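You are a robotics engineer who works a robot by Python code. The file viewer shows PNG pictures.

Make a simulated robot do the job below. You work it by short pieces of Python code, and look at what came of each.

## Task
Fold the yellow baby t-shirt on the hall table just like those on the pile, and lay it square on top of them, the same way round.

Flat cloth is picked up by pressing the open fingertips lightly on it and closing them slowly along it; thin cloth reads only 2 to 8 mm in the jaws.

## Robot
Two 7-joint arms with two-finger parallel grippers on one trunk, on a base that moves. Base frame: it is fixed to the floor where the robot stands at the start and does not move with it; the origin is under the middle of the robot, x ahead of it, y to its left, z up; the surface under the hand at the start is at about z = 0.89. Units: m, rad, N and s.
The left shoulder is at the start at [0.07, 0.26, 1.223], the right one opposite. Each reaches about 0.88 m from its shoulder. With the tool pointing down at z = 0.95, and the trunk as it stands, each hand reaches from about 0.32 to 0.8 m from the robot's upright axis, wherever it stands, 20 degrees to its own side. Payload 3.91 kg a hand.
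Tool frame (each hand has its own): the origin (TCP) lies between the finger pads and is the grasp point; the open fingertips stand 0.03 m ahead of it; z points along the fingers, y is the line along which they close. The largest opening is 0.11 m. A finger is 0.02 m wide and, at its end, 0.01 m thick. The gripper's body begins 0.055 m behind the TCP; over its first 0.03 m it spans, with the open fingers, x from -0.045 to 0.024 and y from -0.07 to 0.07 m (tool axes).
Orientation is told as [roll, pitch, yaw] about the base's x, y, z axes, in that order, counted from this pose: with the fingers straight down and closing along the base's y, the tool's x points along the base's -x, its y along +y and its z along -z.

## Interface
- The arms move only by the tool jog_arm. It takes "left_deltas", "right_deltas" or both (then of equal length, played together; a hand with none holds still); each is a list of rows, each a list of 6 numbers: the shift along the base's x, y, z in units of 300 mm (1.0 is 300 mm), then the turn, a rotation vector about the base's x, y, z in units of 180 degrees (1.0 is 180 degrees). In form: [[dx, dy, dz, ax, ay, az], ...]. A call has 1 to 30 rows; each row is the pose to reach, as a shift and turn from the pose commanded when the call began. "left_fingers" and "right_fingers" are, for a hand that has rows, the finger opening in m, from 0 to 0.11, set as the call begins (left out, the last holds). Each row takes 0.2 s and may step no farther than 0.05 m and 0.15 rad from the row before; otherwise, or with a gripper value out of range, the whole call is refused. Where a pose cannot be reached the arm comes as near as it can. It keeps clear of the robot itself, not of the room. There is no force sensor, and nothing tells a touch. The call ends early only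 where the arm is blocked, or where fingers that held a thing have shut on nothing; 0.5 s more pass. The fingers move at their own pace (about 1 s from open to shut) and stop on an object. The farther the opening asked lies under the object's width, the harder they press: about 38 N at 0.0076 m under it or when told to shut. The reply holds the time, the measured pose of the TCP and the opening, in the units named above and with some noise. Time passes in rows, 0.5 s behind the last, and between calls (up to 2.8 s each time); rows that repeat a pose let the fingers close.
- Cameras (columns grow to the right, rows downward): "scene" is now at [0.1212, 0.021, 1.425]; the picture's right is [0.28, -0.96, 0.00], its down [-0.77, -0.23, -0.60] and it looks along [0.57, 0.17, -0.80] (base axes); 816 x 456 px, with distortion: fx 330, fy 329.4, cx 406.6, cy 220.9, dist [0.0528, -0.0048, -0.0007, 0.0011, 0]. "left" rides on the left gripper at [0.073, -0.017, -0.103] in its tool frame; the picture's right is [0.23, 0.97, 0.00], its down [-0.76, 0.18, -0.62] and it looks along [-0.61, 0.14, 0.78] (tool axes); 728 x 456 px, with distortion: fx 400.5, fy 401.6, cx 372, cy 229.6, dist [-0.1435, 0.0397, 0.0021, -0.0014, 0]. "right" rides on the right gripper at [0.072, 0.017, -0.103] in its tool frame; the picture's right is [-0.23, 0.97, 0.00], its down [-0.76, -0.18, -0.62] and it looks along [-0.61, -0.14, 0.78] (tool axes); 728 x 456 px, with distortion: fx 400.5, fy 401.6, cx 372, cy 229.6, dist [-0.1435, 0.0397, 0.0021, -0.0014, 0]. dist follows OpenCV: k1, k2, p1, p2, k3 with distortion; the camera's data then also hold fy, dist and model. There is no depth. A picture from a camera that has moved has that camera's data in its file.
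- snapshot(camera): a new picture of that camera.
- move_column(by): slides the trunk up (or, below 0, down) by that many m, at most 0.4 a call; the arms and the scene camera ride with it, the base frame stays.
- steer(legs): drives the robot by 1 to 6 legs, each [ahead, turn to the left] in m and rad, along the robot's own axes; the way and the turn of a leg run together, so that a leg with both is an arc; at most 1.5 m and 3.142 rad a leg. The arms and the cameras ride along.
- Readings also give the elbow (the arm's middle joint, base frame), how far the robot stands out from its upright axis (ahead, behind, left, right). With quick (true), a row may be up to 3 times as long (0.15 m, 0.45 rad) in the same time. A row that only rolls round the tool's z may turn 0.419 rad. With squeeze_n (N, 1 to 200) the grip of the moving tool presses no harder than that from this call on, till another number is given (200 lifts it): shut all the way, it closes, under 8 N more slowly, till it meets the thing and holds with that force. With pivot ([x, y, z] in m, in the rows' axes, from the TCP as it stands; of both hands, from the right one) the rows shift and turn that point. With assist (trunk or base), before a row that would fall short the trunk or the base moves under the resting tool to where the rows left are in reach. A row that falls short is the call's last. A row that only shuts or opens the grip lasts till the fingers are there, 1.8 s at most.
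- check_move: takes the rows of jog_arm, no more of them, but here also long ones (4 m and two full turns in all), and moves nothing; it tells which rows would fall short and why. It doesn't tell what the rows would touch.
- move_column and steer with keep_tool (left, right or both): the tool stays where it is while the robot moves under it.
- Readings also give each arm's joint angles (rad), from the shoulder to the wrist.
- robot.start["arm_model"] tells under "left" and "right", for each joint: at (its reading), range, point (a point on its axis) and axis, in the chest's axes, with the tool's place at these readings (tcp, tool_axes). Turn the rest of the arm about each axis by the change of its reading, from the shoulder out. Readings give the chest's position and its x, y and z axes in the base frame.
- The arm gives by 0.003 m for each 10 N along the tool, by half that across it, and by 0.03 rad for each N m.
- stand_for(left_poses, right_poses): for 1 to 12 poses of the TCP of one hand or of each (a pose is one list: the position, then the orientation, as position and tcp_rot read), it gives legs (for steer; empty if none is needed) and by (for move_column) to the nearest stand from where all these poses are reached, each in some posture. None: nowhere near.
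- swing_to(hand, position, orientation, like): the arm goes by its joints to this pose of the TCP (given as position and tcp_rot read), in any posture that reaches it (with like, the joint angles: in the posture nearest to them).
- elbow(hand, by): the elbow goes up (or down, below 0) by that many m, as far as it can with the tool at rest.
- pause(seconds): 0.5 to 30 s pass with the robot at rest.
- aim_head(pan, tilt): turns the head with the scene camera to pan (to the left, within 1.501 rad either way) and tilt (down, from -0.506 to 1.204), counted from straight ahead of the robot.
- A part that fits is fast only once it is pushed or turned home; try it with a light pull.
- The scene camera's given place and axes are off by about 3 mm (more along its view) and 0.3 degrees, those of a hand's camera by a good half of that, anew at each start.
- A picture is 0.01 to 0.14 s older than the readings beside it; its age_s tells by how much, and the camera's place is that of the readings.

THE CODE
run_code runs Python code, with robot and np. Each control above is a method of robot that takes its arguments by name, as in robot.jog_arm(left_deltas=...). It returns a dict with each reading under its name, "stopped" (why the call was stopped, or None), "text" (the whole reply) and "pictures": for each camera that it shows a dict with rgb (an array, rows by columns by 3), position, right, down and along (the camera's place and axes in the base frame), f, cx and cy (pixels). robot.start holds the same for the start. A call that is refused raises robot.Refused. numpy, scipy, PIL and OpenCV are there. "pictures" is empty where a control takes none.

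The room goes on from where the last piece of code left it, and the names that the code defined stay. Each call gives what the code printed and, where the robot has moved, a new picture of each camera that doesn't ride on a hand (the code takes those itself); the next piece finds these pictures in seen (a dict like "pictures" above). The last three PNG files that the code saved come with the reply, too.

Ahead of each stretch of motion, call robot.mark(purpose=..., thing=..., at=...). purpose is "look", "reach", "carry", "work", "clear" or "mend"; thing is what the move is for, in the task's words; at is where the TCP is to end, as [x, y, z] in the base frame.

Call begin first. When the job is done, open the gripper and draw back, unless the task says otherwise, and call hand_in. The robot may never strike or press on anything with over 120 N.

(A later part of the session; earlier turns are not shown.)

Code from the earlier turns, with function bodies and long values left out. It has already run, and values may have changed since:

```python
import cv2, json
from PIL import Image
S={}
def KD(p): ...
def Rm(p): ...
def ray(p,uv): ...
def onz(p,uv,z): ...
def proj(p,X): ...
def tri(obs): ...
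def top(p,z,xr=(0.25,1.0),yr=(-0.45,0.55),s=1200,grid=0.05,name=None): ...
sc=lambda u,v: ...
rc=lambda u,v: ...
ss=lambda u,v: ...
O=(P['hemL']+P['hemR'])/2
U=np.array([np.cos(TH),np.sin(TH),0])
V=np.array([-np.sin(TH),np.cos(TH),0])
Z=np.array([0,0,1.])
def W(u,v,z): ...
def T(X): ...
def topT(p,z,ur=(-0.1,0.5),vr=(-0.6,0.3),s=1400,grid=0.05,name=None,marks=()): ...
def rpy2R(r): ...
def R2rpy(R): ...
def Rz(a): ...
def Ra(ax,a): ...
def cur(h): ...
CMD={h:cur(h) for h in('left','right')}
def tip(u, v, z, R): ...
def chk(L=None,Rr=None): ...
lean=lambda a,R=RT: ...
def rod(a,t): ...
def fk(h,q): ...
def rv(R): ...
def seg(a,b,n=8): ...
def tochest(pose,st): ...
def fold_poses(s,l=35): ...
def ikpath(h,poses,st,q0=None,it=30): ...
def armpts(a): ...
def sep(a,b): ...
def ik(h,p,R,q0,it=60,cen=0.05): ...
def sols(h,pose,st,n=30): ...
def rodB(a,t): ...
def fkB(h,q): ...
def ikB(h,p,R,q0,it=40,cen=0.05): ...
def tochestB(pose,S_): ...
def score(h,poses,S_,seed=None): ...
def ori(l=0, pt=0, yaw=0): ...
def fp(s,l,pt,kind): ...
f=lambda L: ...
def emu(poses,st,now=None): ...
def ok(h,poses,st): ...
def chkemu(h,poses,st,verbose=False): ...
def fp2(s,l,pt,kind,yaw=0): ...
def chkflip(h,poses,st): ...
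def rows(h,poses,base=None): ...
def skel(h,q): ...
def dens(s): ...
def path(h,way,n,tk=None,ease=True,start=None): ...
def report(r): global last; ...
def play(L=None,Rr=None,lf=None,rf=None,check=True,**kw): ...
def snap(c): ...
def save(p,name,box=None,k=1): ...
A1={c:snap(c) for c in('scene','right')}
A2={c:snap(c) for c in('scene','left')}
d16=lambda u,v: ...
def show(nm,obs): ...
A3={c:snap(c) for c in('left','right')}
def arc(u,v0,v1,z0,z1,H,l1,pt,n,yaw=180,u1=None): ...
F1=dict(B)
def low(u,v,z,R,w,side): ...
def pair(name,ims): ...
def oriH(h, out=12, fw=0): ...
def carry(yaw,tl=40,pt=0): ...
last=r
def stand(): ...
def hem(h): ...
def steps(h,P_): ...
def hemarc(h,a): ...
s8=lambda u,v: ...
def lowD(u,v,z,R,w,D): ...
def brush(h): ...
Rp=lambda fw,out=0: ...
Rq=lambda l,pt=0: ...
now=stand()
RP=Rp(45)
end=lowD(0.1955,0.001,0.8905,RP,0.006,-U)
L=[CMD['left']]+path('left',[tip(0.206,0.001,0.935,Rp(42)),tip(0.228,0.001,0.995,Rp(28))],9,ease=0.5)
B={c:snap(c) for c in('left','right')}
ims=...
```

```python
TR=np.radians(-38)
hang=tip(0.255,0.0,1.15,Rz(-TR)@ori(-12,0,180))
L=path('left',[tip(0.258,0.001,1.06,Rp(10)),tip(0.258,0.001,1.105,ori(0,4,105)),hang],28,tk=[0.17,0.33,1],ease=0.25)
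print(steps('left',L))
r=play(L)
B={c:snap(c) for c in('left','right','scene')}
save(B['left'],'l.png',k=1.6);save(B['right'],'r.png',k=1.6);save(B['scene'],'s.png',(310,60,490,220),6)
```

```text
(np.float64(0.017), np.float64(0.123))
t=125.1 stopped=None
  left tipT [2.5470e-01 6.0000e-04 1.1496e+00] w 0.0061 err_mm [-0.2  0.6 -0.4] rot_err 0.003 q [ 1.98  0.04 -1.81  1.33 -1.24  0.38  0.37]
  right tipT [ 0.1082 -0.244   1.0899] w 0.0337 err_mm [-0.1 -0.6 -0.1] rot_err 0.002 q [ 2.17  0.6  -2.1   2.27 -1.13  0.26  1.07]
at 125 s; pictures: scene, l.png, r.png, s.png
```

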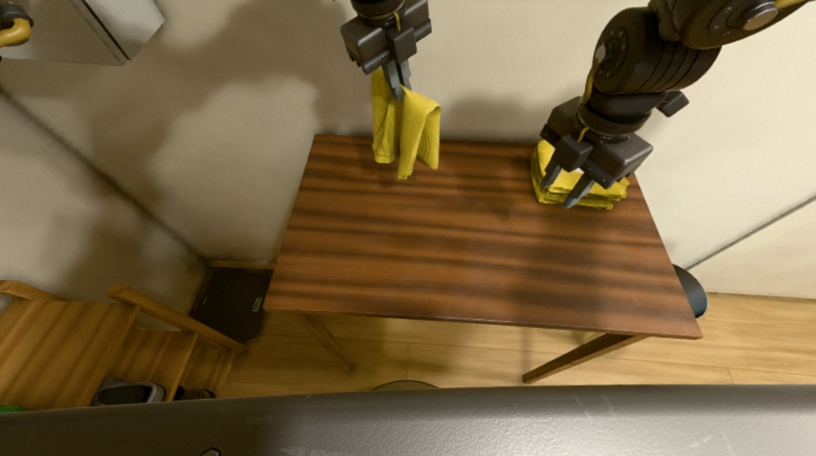

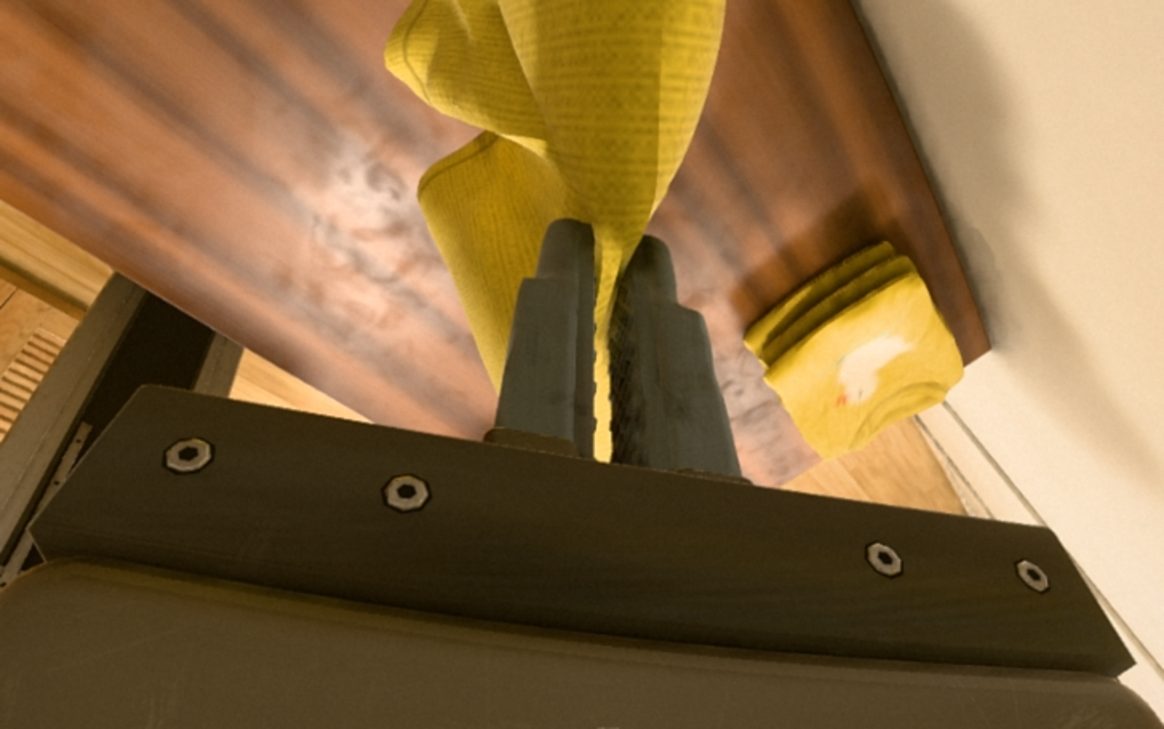

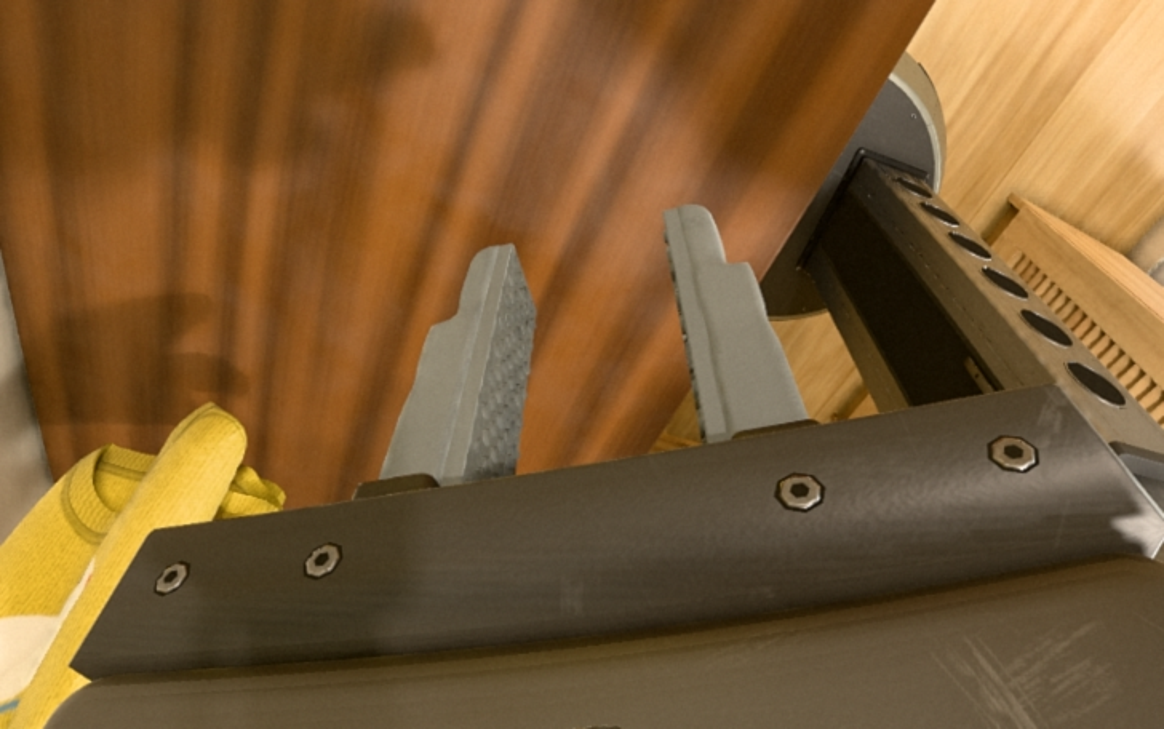

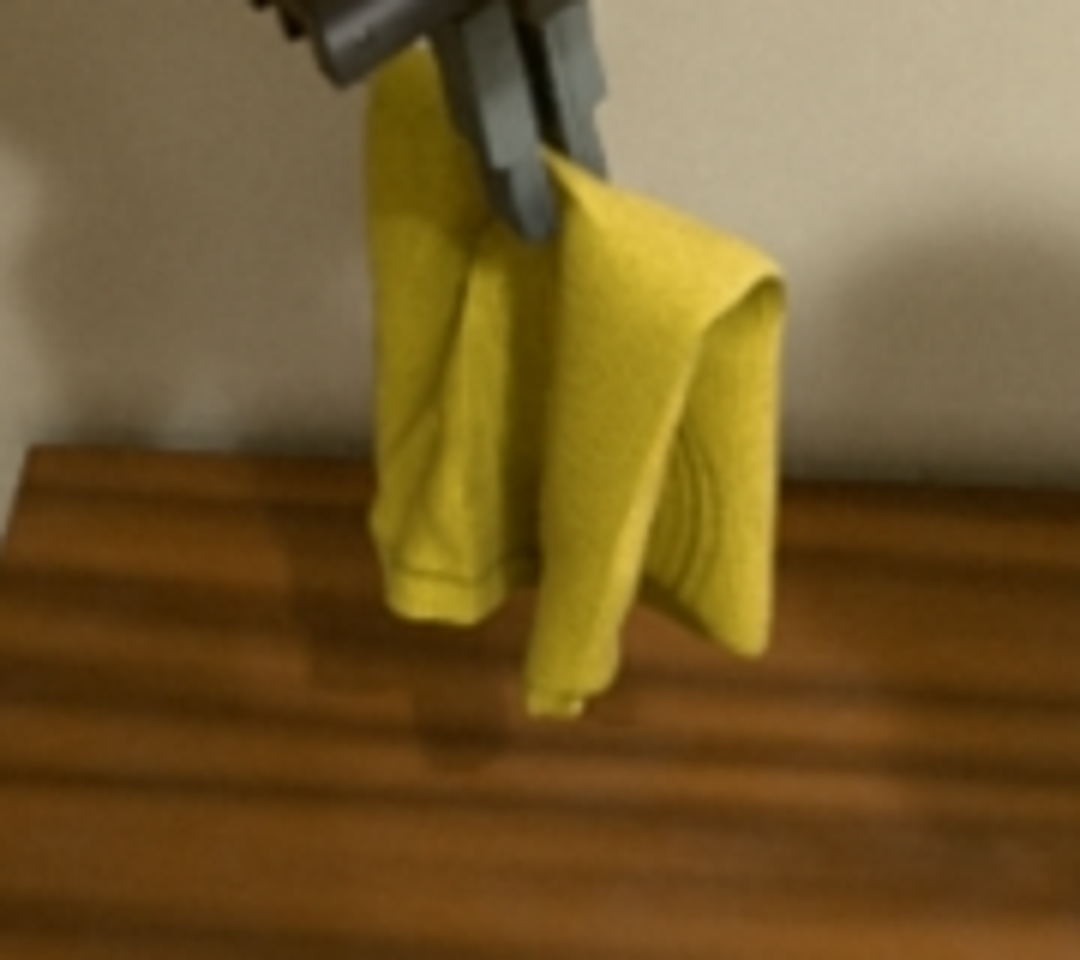

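```python
r=robot.steer(legs=[[0.0,float(TR)]]);last=r
for h in CMD: CMD[h]=cur(h)
report(r);print(np.round(stand(),3))
B={c:snap(c) for c in('left','scene')}
save(B['left'],'l.png',k=1.6)
topT(B['scene'],0.947,ur=(0.1,0.45),vr=(-0.56,-0.2),s=2600,grid=0.02,name='t.png');
```

```text
t=129.7 stopped=None
  left tipT [ 0.1594 -0.3661  1.15  ] w 0.0063 err_mm [0. 0. 0.] rot_err 0.000 q [ 1.98  0.04 -1.81  1.34 -1.23  0.38  0.36]
  right tipT [-0.1058 -0.4699  1.0896] w 0.0337 err_mm [0. 0. 0.] rot_err 0.000 q [ 2.16  0.6  -2.1   2.27 -1.13  0.26  1.07]
[-0.331 -0.041 -0.571  0.078]
at 130 s; pictures: scene, l.png, t.png
```

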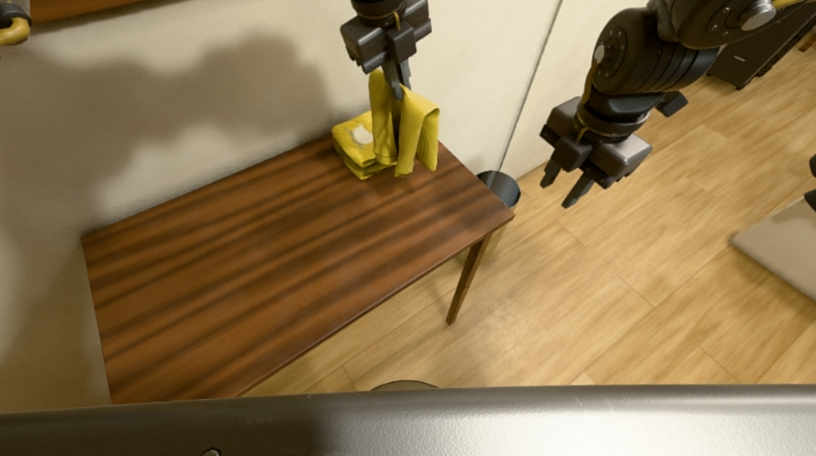

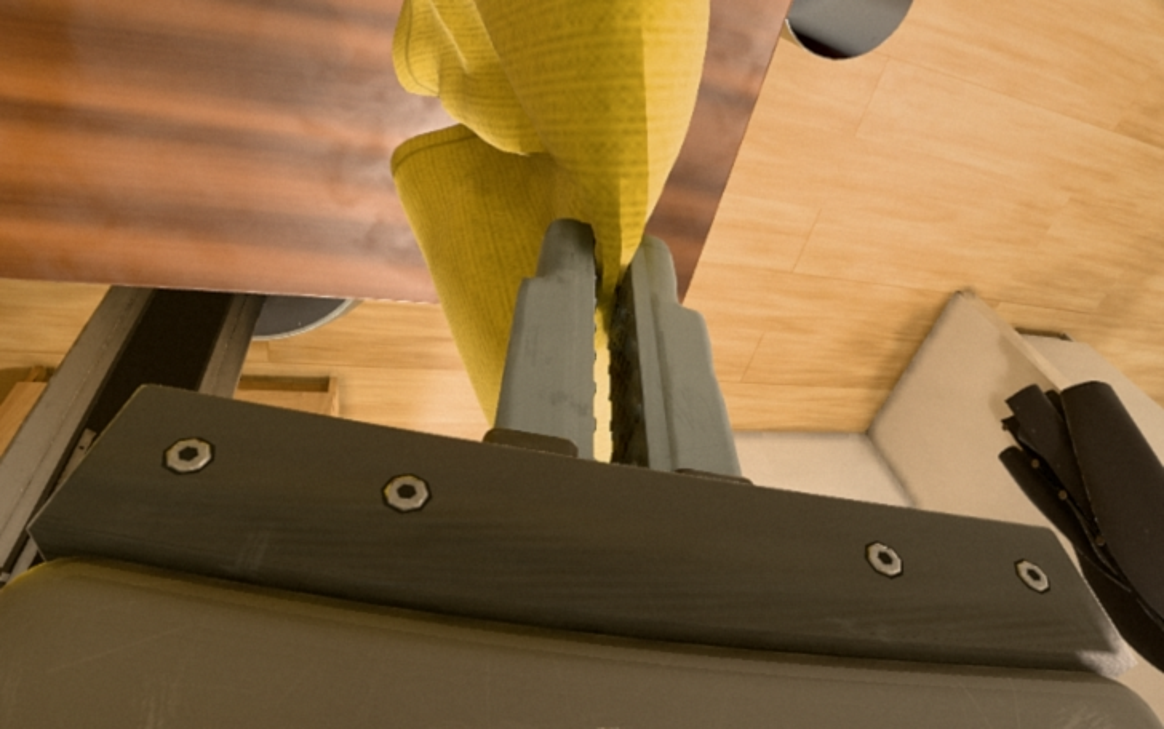

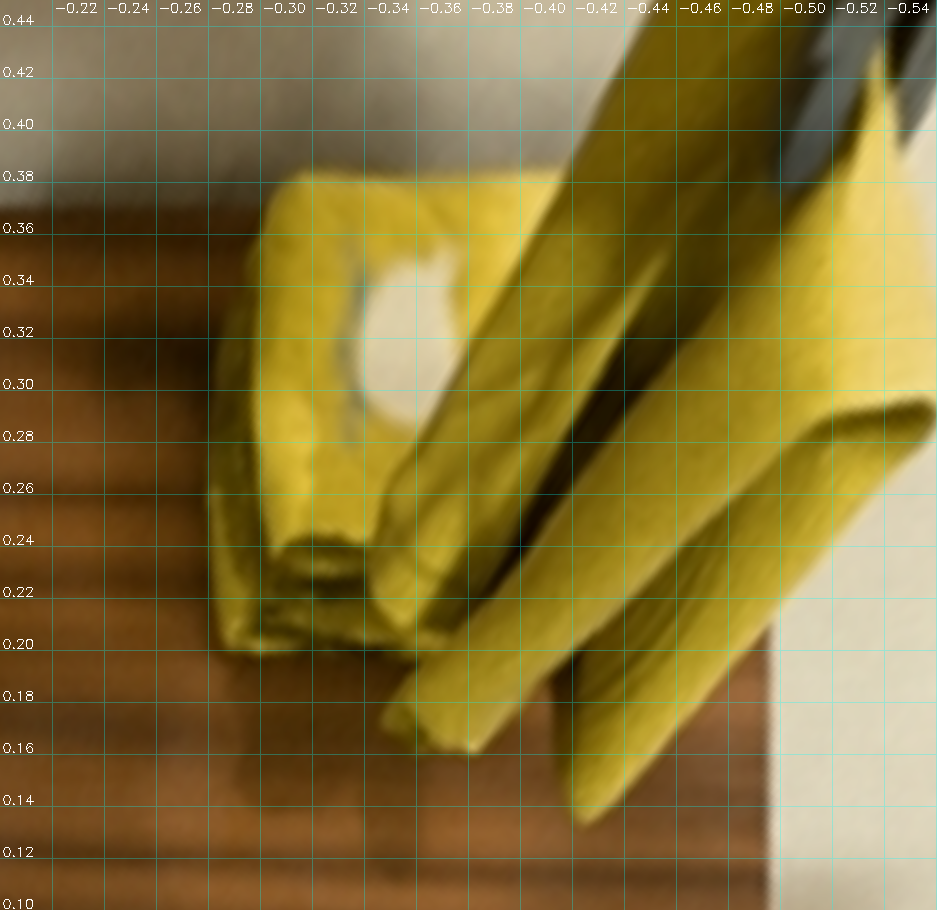

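```python
way=[tip(0.297,-0.49,1.14,Rq(-55)),tip(0.299,-0.49,1.065,Rq(-58)),tip(0.302,-0.44,1.005,Rq(-60)),tip(0.305,-0.39,0.984,Rq(-60)),tip(0.309,-0.315,0.968,Rq(-60)),tip(0.309,-0.25,0.98,Rq(-60))]
print(robot.check_move(left_deltas=rows('left',way))['text'])
L=path('left',[tip(0.22,-0.44,1.15,Rq(-35)),way[0]],16,ease=0.7)
print(steps('left',L))
r=play(L)
B={c:snap(c) for c in('left','scene')}
save(B['left'],'l.png',k=1.6);save(B['scene'],'s.png',(300,30,500,210),5)
```

```text
every row is in reach
(np.float64(0.015), np.float64(0.066))
t=136.6 stopped=None
  left tipT [ 0.2959 -0.4907  1.1399] w 0.0061 err_mm [-1.1 -0.7 -0. ] rot_err 0.006 q [ 1.64  0.2  -1.7   1.02 -0.54  0.21 -0.01]
  right tipT [-0.1066 -0.4709  1.0896] w 0.0337 err_mm [-0.8 -0.9  0. ] rot_err 0.002 q [ 2.16  0.6  -2.1   2.27 -1.13  0.26  1.07]
at 137 s; pictures: scene, l.png, s.png
```

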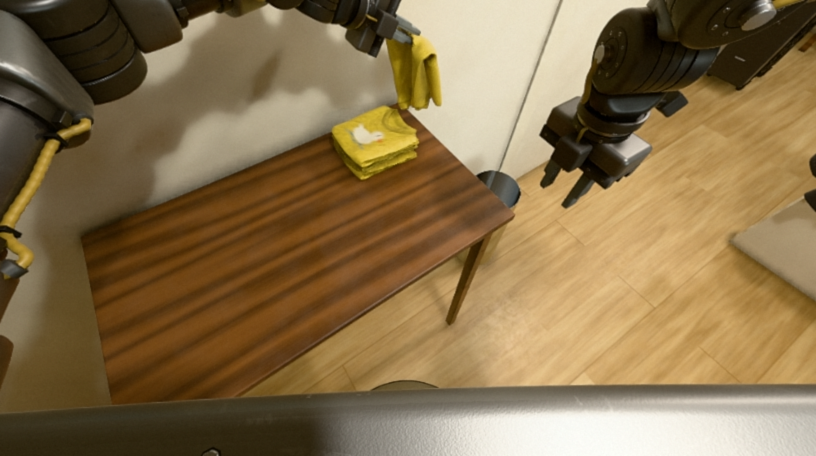

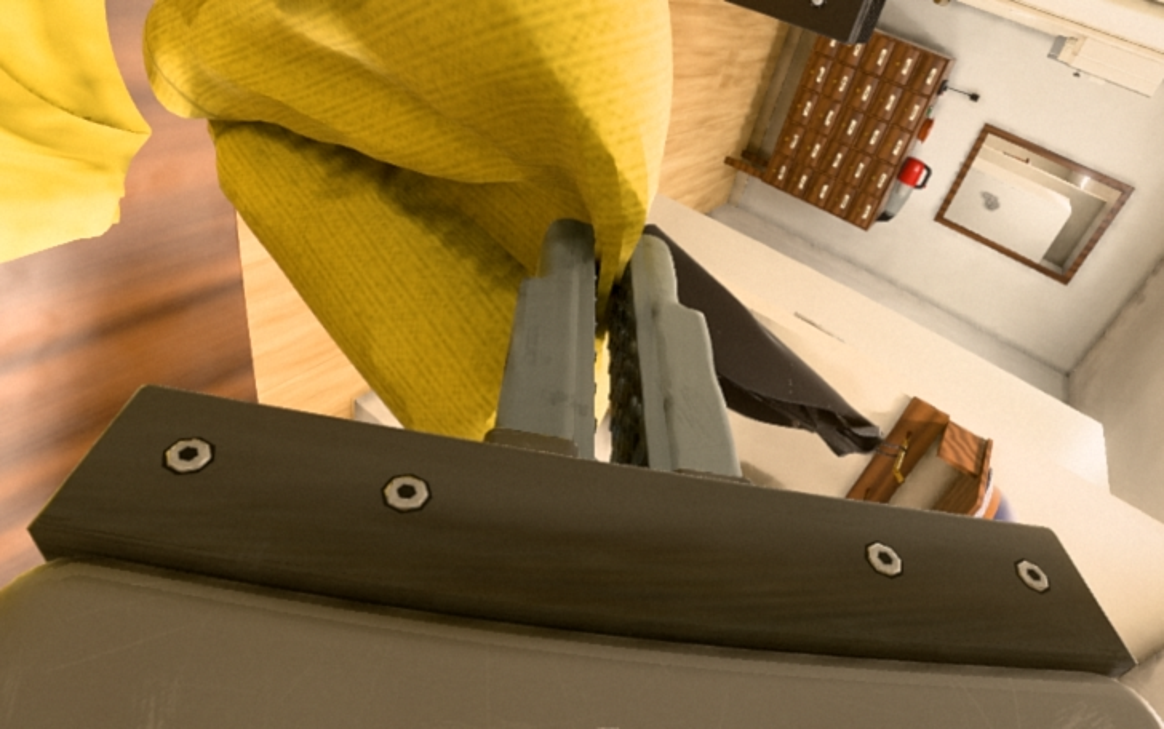

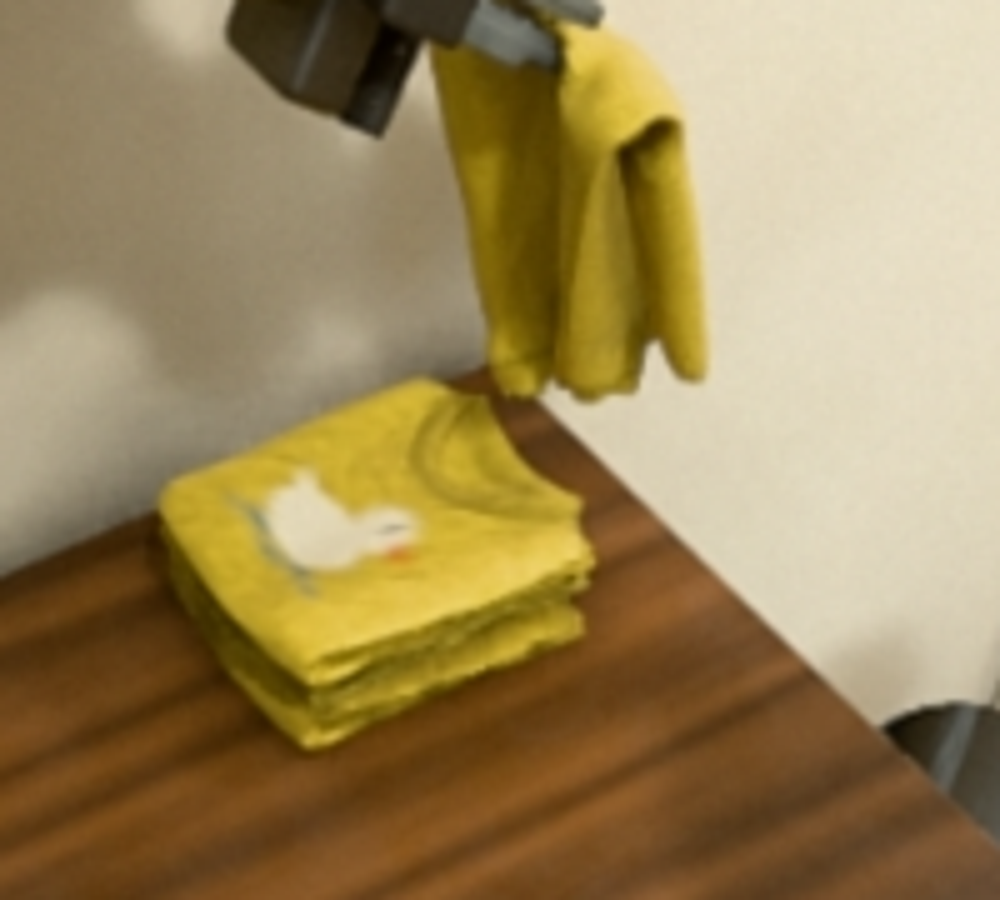

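```python
s5=lambda u,v:(300+(u+.5)/5-.5,30+(v+.5)/5-.5)
for a_,b_ in[((150,40),(500,385)),((165,105),(540,392)),((215,125),(560,385)),((225,180),(590,400))]:
    show('lobe',[(B['left'],d16(*a_)),(B['scene'],s5(*b_))])
show('pile neck near',[(B['left'],d16(150,130)),(B['scene'],s5(582,500))])
show('pile corner near',[(B['left'],d16(120,222)),(B['scene'],s5(592,558))])
for z in(0.96,0.98,1.0):print(z,T(onz(B['scene'],[s5(520,395),s5(590,400),s5(635,385),s5(697,380)],z))[:,:2].round(3).tolist())
```

```text
lobe [ 0.3107 -0.4611  0.987 ] [array([-4.6, -0.9]), array([ 0.7, -0.5])]
lobe [ 0.2906 -0.4658  0.9911] [array([5.2, 0.8]), array([-0.8,  0.6])]
lobe [ 0.2846 -0.4756  0.9966] [array([-1.1, -0.1]), array([ 0.2, -0.1])]
lobe [ 0.2654 -0.4775  0.9991] [array([1.7, 0.2]), array([-0.3,  0.3])]
pile neck near [ 0.265  -0.4762  0.9429] [array([-1.3, -0.2]), array([ 0.3, -0.2])]
pile corner near [ 0.2306 -0.4582  0.9426] [array([-2. , -0.2]), array([ 0.4, -0.3])]
0.96 [[0.327, -0.481], [0.305, -0.508], [0.301, -0.532], [0.287, -0.56]]
0.98 [[0.306, -0.467], [0.285, -0.493], [0.281, -0.517], [0.268, -0.543]]
1.0 [[0.286, -0.454], [0.265, -0.478], [0.262, -0.501], [0.248, -0.526]]
at 137 s; pictures: none, as the robot has not moved
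```

```python
L=path('left',[tip(0.303,-0.517,1.11,Rq(-56)),tip(0.303,-0.512,1.052,Rq(-58)),tip(0.304,-0.46,1.012,Rq(-60)),tip(0.305,-0.415,0.992,Rq(-60))],20,ease=0.5)
r=play(L)
B={c:snap(c) for c in('left','scene')}
save(B['left'],'l.png',k=1.6);save(B['scene'],'s.png',(310,60,470,200),7)
```

```text
t=143.5 stopped=None
  left tipT [ 0.304  -0.416   0.9918] w 0.0061 err_mm [-0.9 -1.1 -0.1] rot_err 0.006 q [ 1.36  0.4  -1.75  1.2  -0.23  0.13 -0.18]
  right tipT [-0.1064 -0.4708  1.0895] w 0.0337 err_mm [-0.6 -0.9 -0.1] rot_err 0.002 q [ 2.17  0.6  -2.1   2.27 -1.13  0.26  1.07]
at 144 s; pictures: scene, l.png, s.png
```

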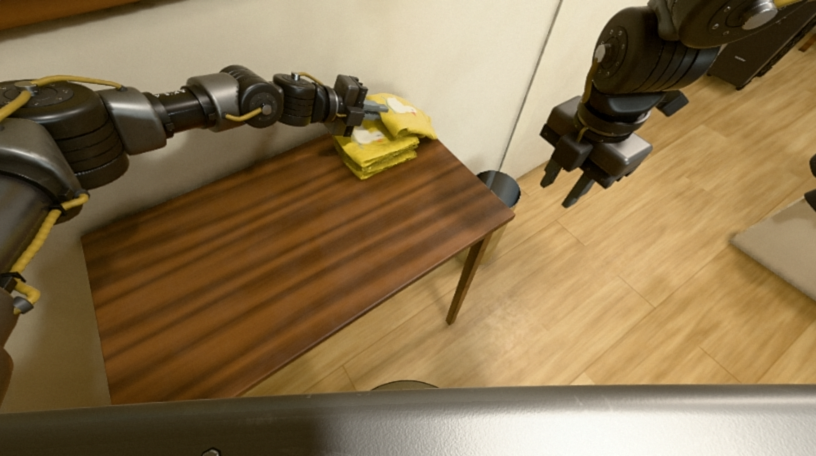

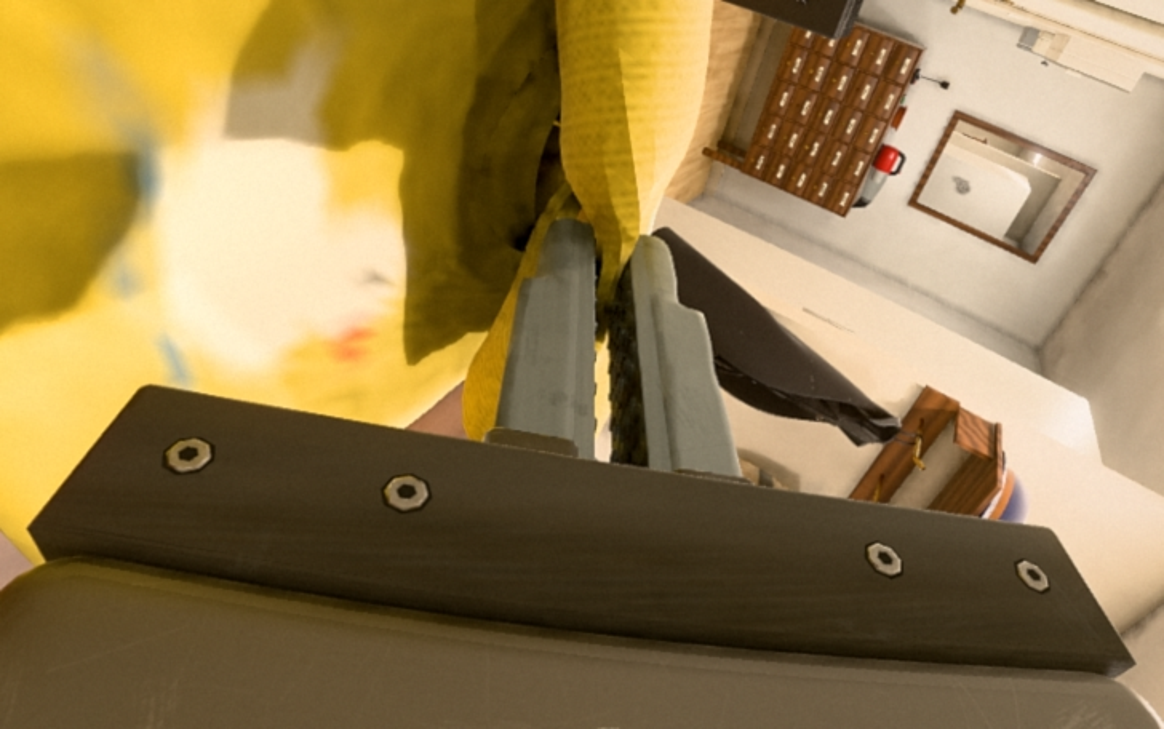

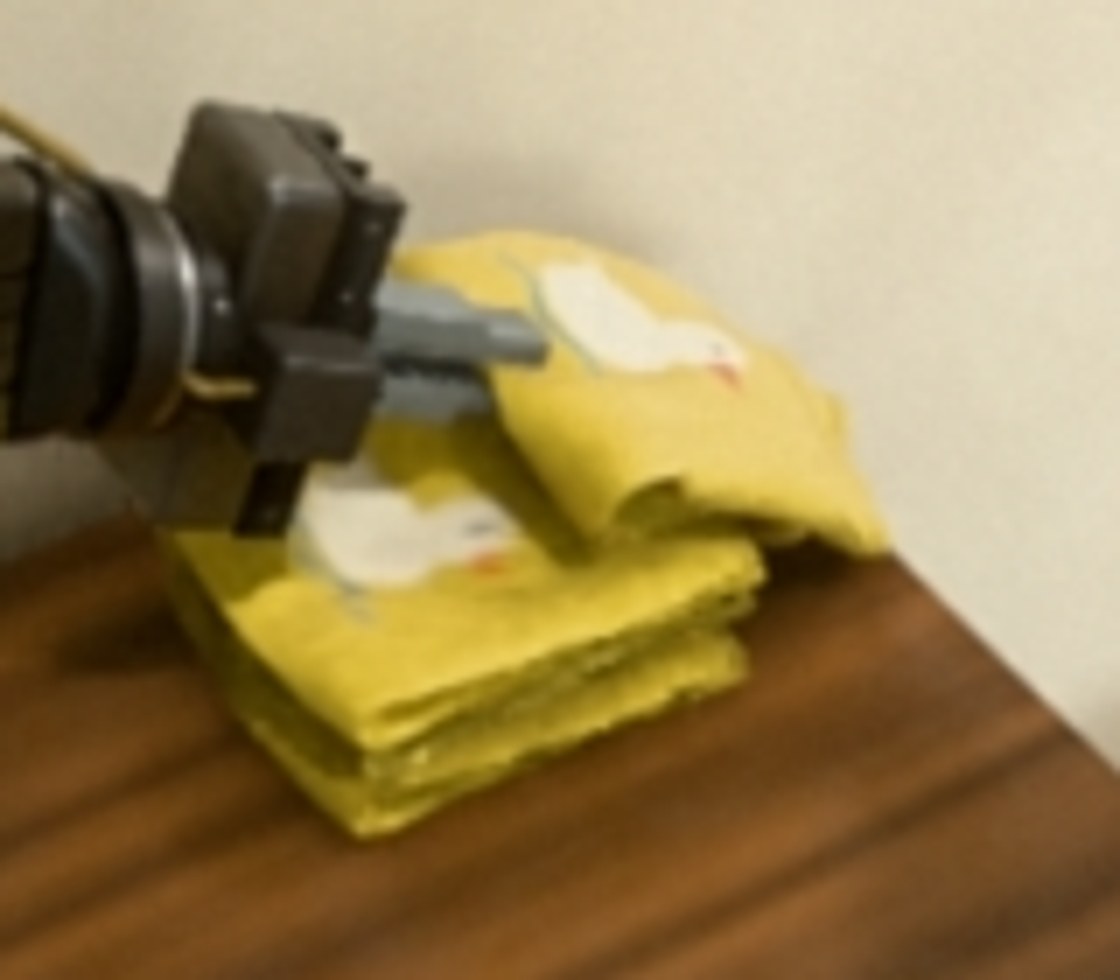

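```python
L=path('left',[tip(0.306,-0.385,0.983,Rq(-60)),tip(0.309,-0.33,0.971,Rq(-62))],12,ease=0.6)
r=play(L)
B={c:snap(c) for c in('left','scene')}
save(B['left'],'l.png',k=1.6);save(B['scene'],'s.png',(310,80,440,200),9)
topT(B['scene'],0.97,ur=(0.17,0.43),vr=(-0.53,-0.25),s=3400,grid=0.02,name='t.png');
```

```text
t=146.4 stopped=None
  left tipT [ 0.3078 -0.3303  0.9714] w 0.0061 err_mm [-1.2 -0.3  0.4] rot_err 0.004 q [ 1.3   0.62 -1.78  1.4  -0.12  0.12 -0.25]
  right tipT [-0.1065 -0.4707  1.0897] w 0.0337 err_mm [-0.7 -0.8  0.1] rot_err 0.002 q [ 2.17  0.6  -2.1   2.27 -1.13  0.26  1.07]
at 146 s; pictures: scene, l.png, s.png, t.png
```

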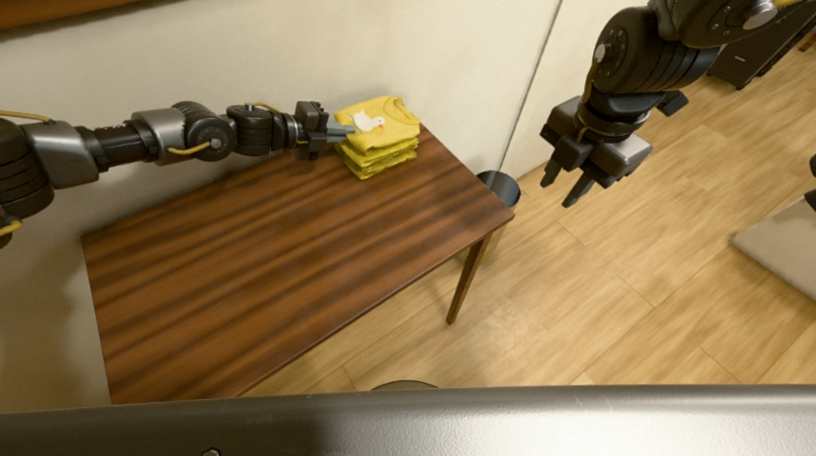

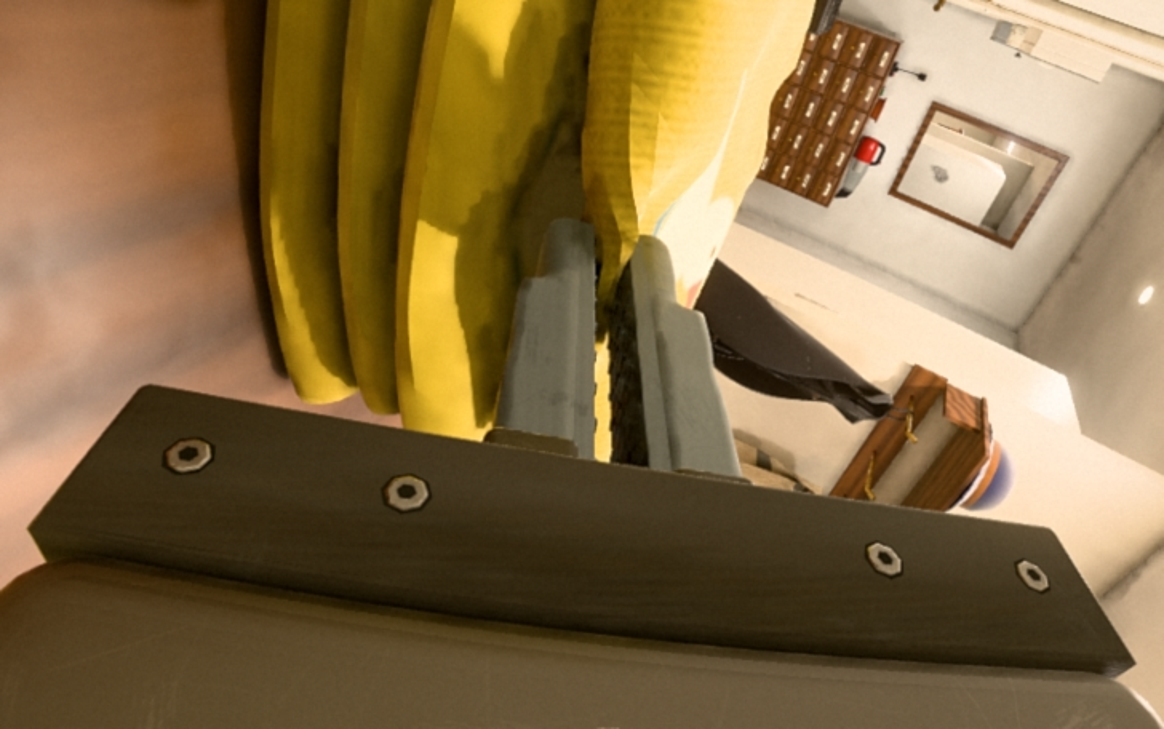

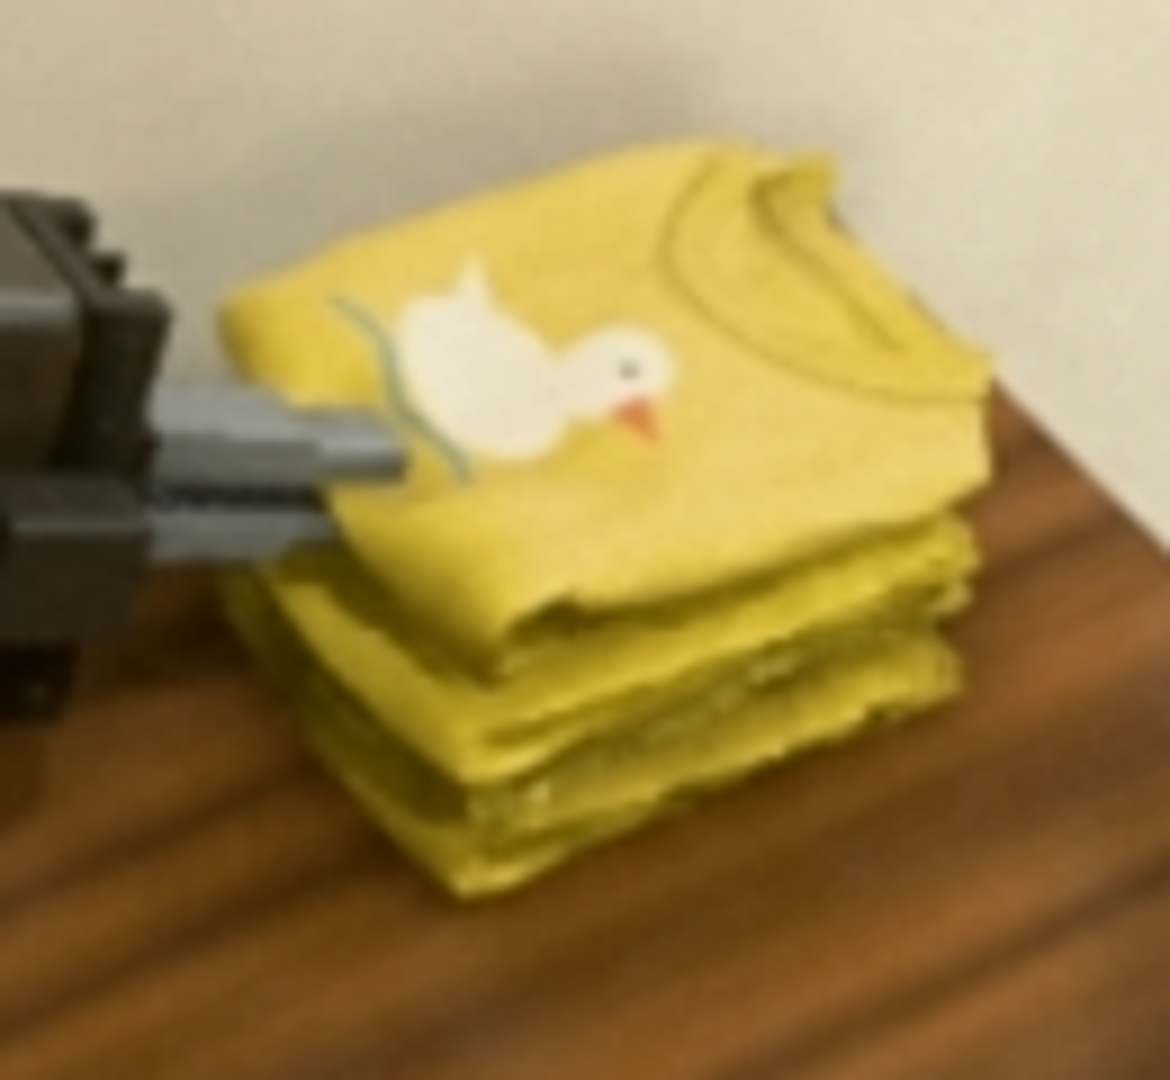

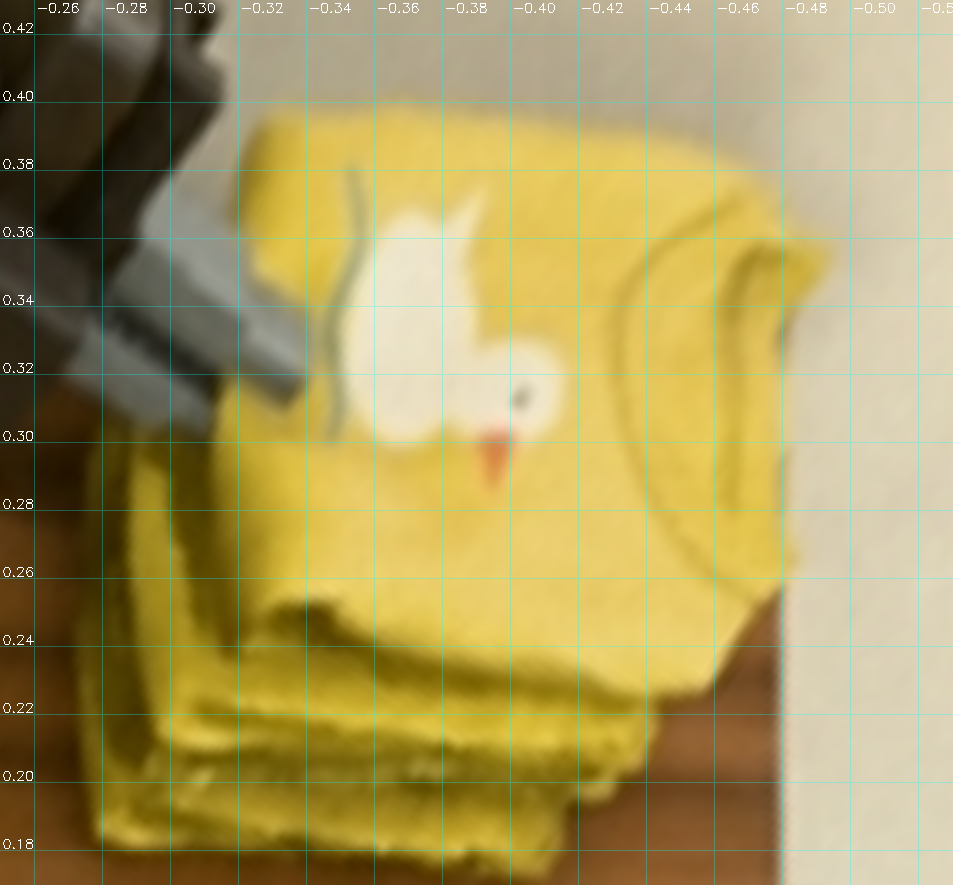

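```python
CAM={'left':(np.array([0.073,-0.017,-0.103]),np.array([-0.61,0.14,0.78])),'right':(np.array([0.072,0.017,-0.103]),np.array([-0.61,-0.14,0.78]))}
def lookpose(h,camT,tgtT,zhint,off=32):
    c=W(*camT);d=W(*tgtT)-c;d/=np.linalg.norm(d)
    zh=zhint[0]*U+zhint[1]*V+zhint[2]*Z;n=zh-d*(zh@d);n/=np.linalg.norm(n)
    a=np.radians(off);z=d*np.cos(a)+n*np.sin(a);x=n*np.cos(a)-d*np.sin(a);y=np.cross(z,x)
    R=np.c_[x,y,z];return (c-R@CAM[h][0],R)
for camT,zh in[((0.17,-0.69,1.0),(1,0,-0.3)),((0.15,-0.68,1.0),(1,-0.3,-0.8)),((0.19,-0.70,1.01),(1,0,-0.8)),((0.12,-0.65,1.02),(0.5,-0.3,-1))]:
    po=lookpose('right',camT,(0.30,-0.46,0.96),zh)
    p,R=po;cs=[T(p+R@np.array([x,y,z])) for x in(-0.045,0.024) for y in(-0.07,0.07) for z in(-0.055,-0.085)]+[T(p+R@np.array([0,y,0.03])) for y in(-0.065,0.065)]
    print(camT,zh,'tips',np.round(cs[-2:],3).tolist(),'minz',np.min(cs,0)[2].round(3),'wrist',T(p-0.19*R[:,2]).round(2),robot.check_move(right_deltas=rows('right',[po]))['text'][:120],np.linalg.norm(rv(R@CMD['right'][1].T)).round(2))
```

```text
(0.17, -0.69, 1.0) (1, 0, -0.3) tips [[0.275, -0.565, 1.054], [0.237, -0.565, 0.929]] minz 0.929 wrist [ 0.07 -0.67  1.05] every row is in reach 1.36
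(0.15, -0.68, 1.0) (1, -0.3, -0.8) tips [[0.286, -0.581, 1.037], [0.213, -0.55, 0.934]] minz 0.934 wrist [ 0.07 -0.66  1.08] every row is in reach 1.12
(0.19, -0.7, 1.01) (1, 0, -0.8) tips [[0.309, -0.579, 1.04], [0.228, -0.563, 0.939]] minz 0.939 wrist [ 0.11 -0.69  1.09] every row is in reach 1.09
(0.12, -0.65, 1.02) (0.5, -0.3, -1) tips [[0.281, -0.589, 1.02], [0.19, -0.524, 0.954]] minz 0.954 wrist [ 0.08 -0.63  1.13] every row is in reach 0.96
at 146 s; pictures: scene
```

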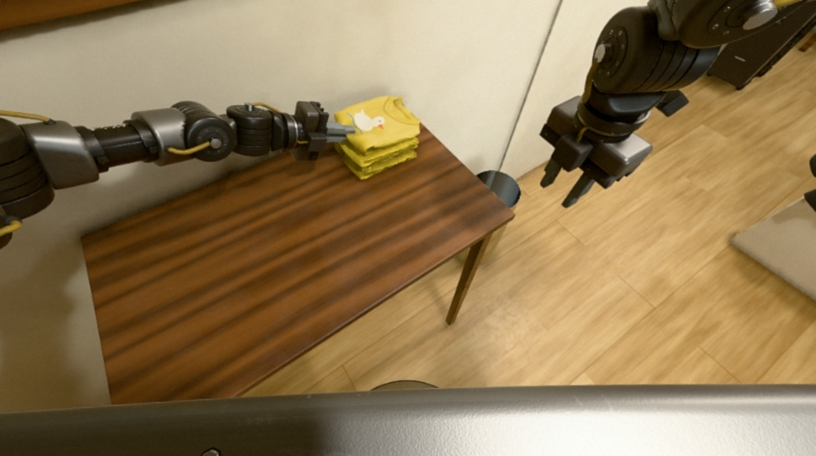

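```python
po=lookpose('right',(0.185,-0.69,0.99),(0.30,-0.46,0.96),(1,0,-0.7))
Rr=path('right',[po],14,ease=0.6);L=path('left',[tip(0.308,-0.316,0.968,Rq(-64))],14)
print(steps('right',Rr))
robot.mark(purpose='look',thing='underside of the folded yellow baby t-shirt on the pile',at=[float(x) for x in po[0]])
r=play(L,Rr,rf=0.11)
B={c:snap(c) for c in('left','right','scene')}
def upright(p,center,fov=0.45,n=1200,h=700):
    c=np.array(p['position']);d=W(*center)-c;d/=np.linalg.norm(d);rt=np.cross(d,Z);rt/=np.linalg.norm(rt);dn=np.cross(d,rt)
    xs=np.linspace(-fov,fov,n);ys=(np.arange(h)-h/2)*(xs[1]-xs[0]);Xg,Yg=np.meshgrid(xs,ys)
    uv=proj(p,c+d+Xg.reshape(-1,1)*rt+Yg.reshape(-1,1)*dn).astype(np.float32)
    return cv2.remap(p['rgb'],uv[:,0].reshape(h,n),uv[:,1].reshape(h,n),cv2.INTER_CUBIC)
Image.fromarray(upright(B['right'],(0.3,-0.43,0.95))).save('u.png');save(B['right'],'r.png',k=1.6)
```

```text
(np.float64(0.037), np.float64(0.112))
t=149.8 stopped=None
  left tipT [ 0.3071 -0.3171  0.9682] w 0.0061 err_mm [-0.9 -1.1  0.2] rot_err 0.004 q [ 1.27  0.65 -1.77  1.43 -0.08  0.13 -0.27]
  right tipT [ 0.2668 -0.5639  0.9808] w 0.1098 err_mm [-1.4 -1.1 -0. ] rot_err 0.005 q [ 1.29  0.28 -1.82  0.49 -0.08  0.88  0.2 ]
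at 150 s; pictures: scene, u.png, r.png
```

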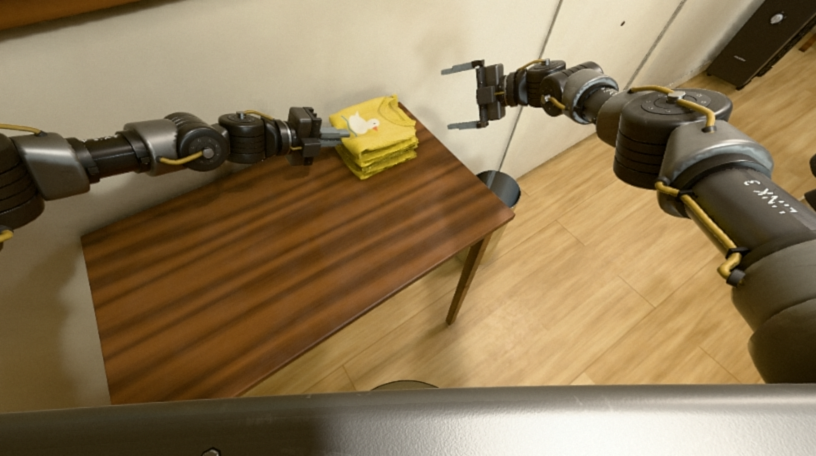

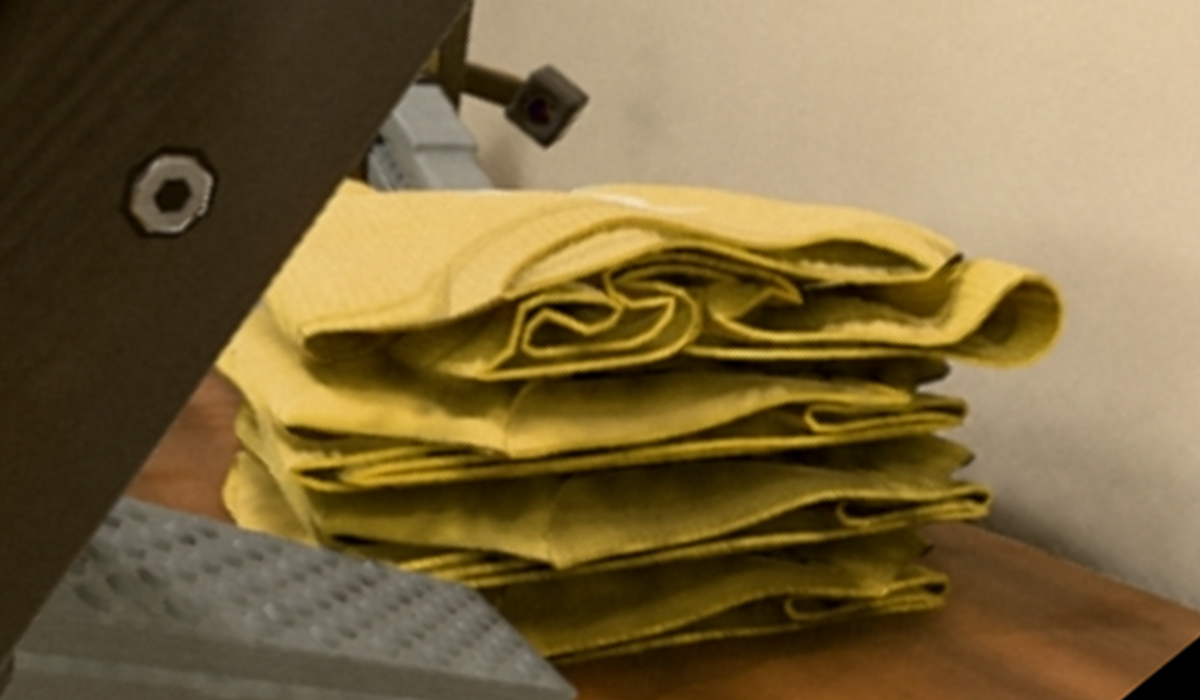

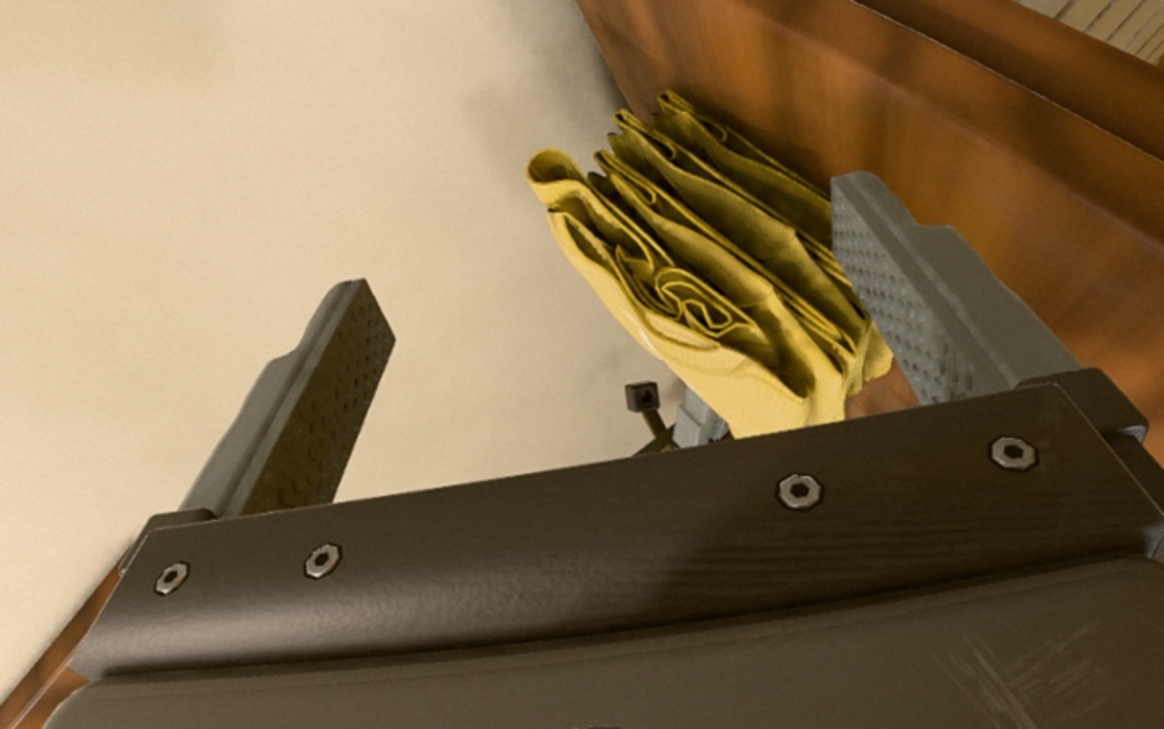

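```python
def endview(p,v,ur=(0.2,0.42),zr=(0.885,1.0),s=5500,grid=0.01,name=None):
    us=np.arange(ur[0],ur[1],1/s);zs=np.arange(zr[1],zr[0],-1/s);Uu,Zz=np.meshgrid(us,zs)
    uv=proj(p,O+Uu.reshape(-1,1)*U+v*V+Zz.reshape(-1,1)*Z).astype(np.float32)
    im=cv2.remap(p['rgb'],uv[:,0].reshape(Uu.shape),uv[:,1].reshape(Uu.shape),cv2.INTER_CUBIC).copy();ov=im.copy()
    for x in np.arange(ur[0],ur[1],grid):
        c=int(round((x-ur[0])*s));cv2.line(ov,(c,0),(c,im.shape[0]),(0,255,255),1)
        for I in(im,ov):cv2.putText(I,'%.2f'%x,(c+2,12),0,0.4,(255,255,255),1)
    for z in np.arange(np.ceil(zr[0]/grid)*grid,zr[1],grid):
        c=int(round((zr[1]-z)*s));cv2.line(ov,(0,c),(im.shape[1],c),(0,255,255),1)
        for I in(im,ov):cv2.putText(I,'%.2f'%z,(2,c-2),0,0.4,(255,255,255),1)
    im=cv2.addWeighted(im,0.75,ov,0.25,0)
    if name:Image.fromarray(im).save(name)
    return im
E1=dict(B)
endview(B['right'],-0.468,name='e.png');save(B['scene'],'s.png',(320,80,440,200),9)
topT(B['scene'],0.972,ur=(0.17,0.43),vr=(-0.53,-0.25),s=3400,grid=0.02,name='t.png');
```

```text
at 150 s; pictures: e.png, s.png, t.png
```

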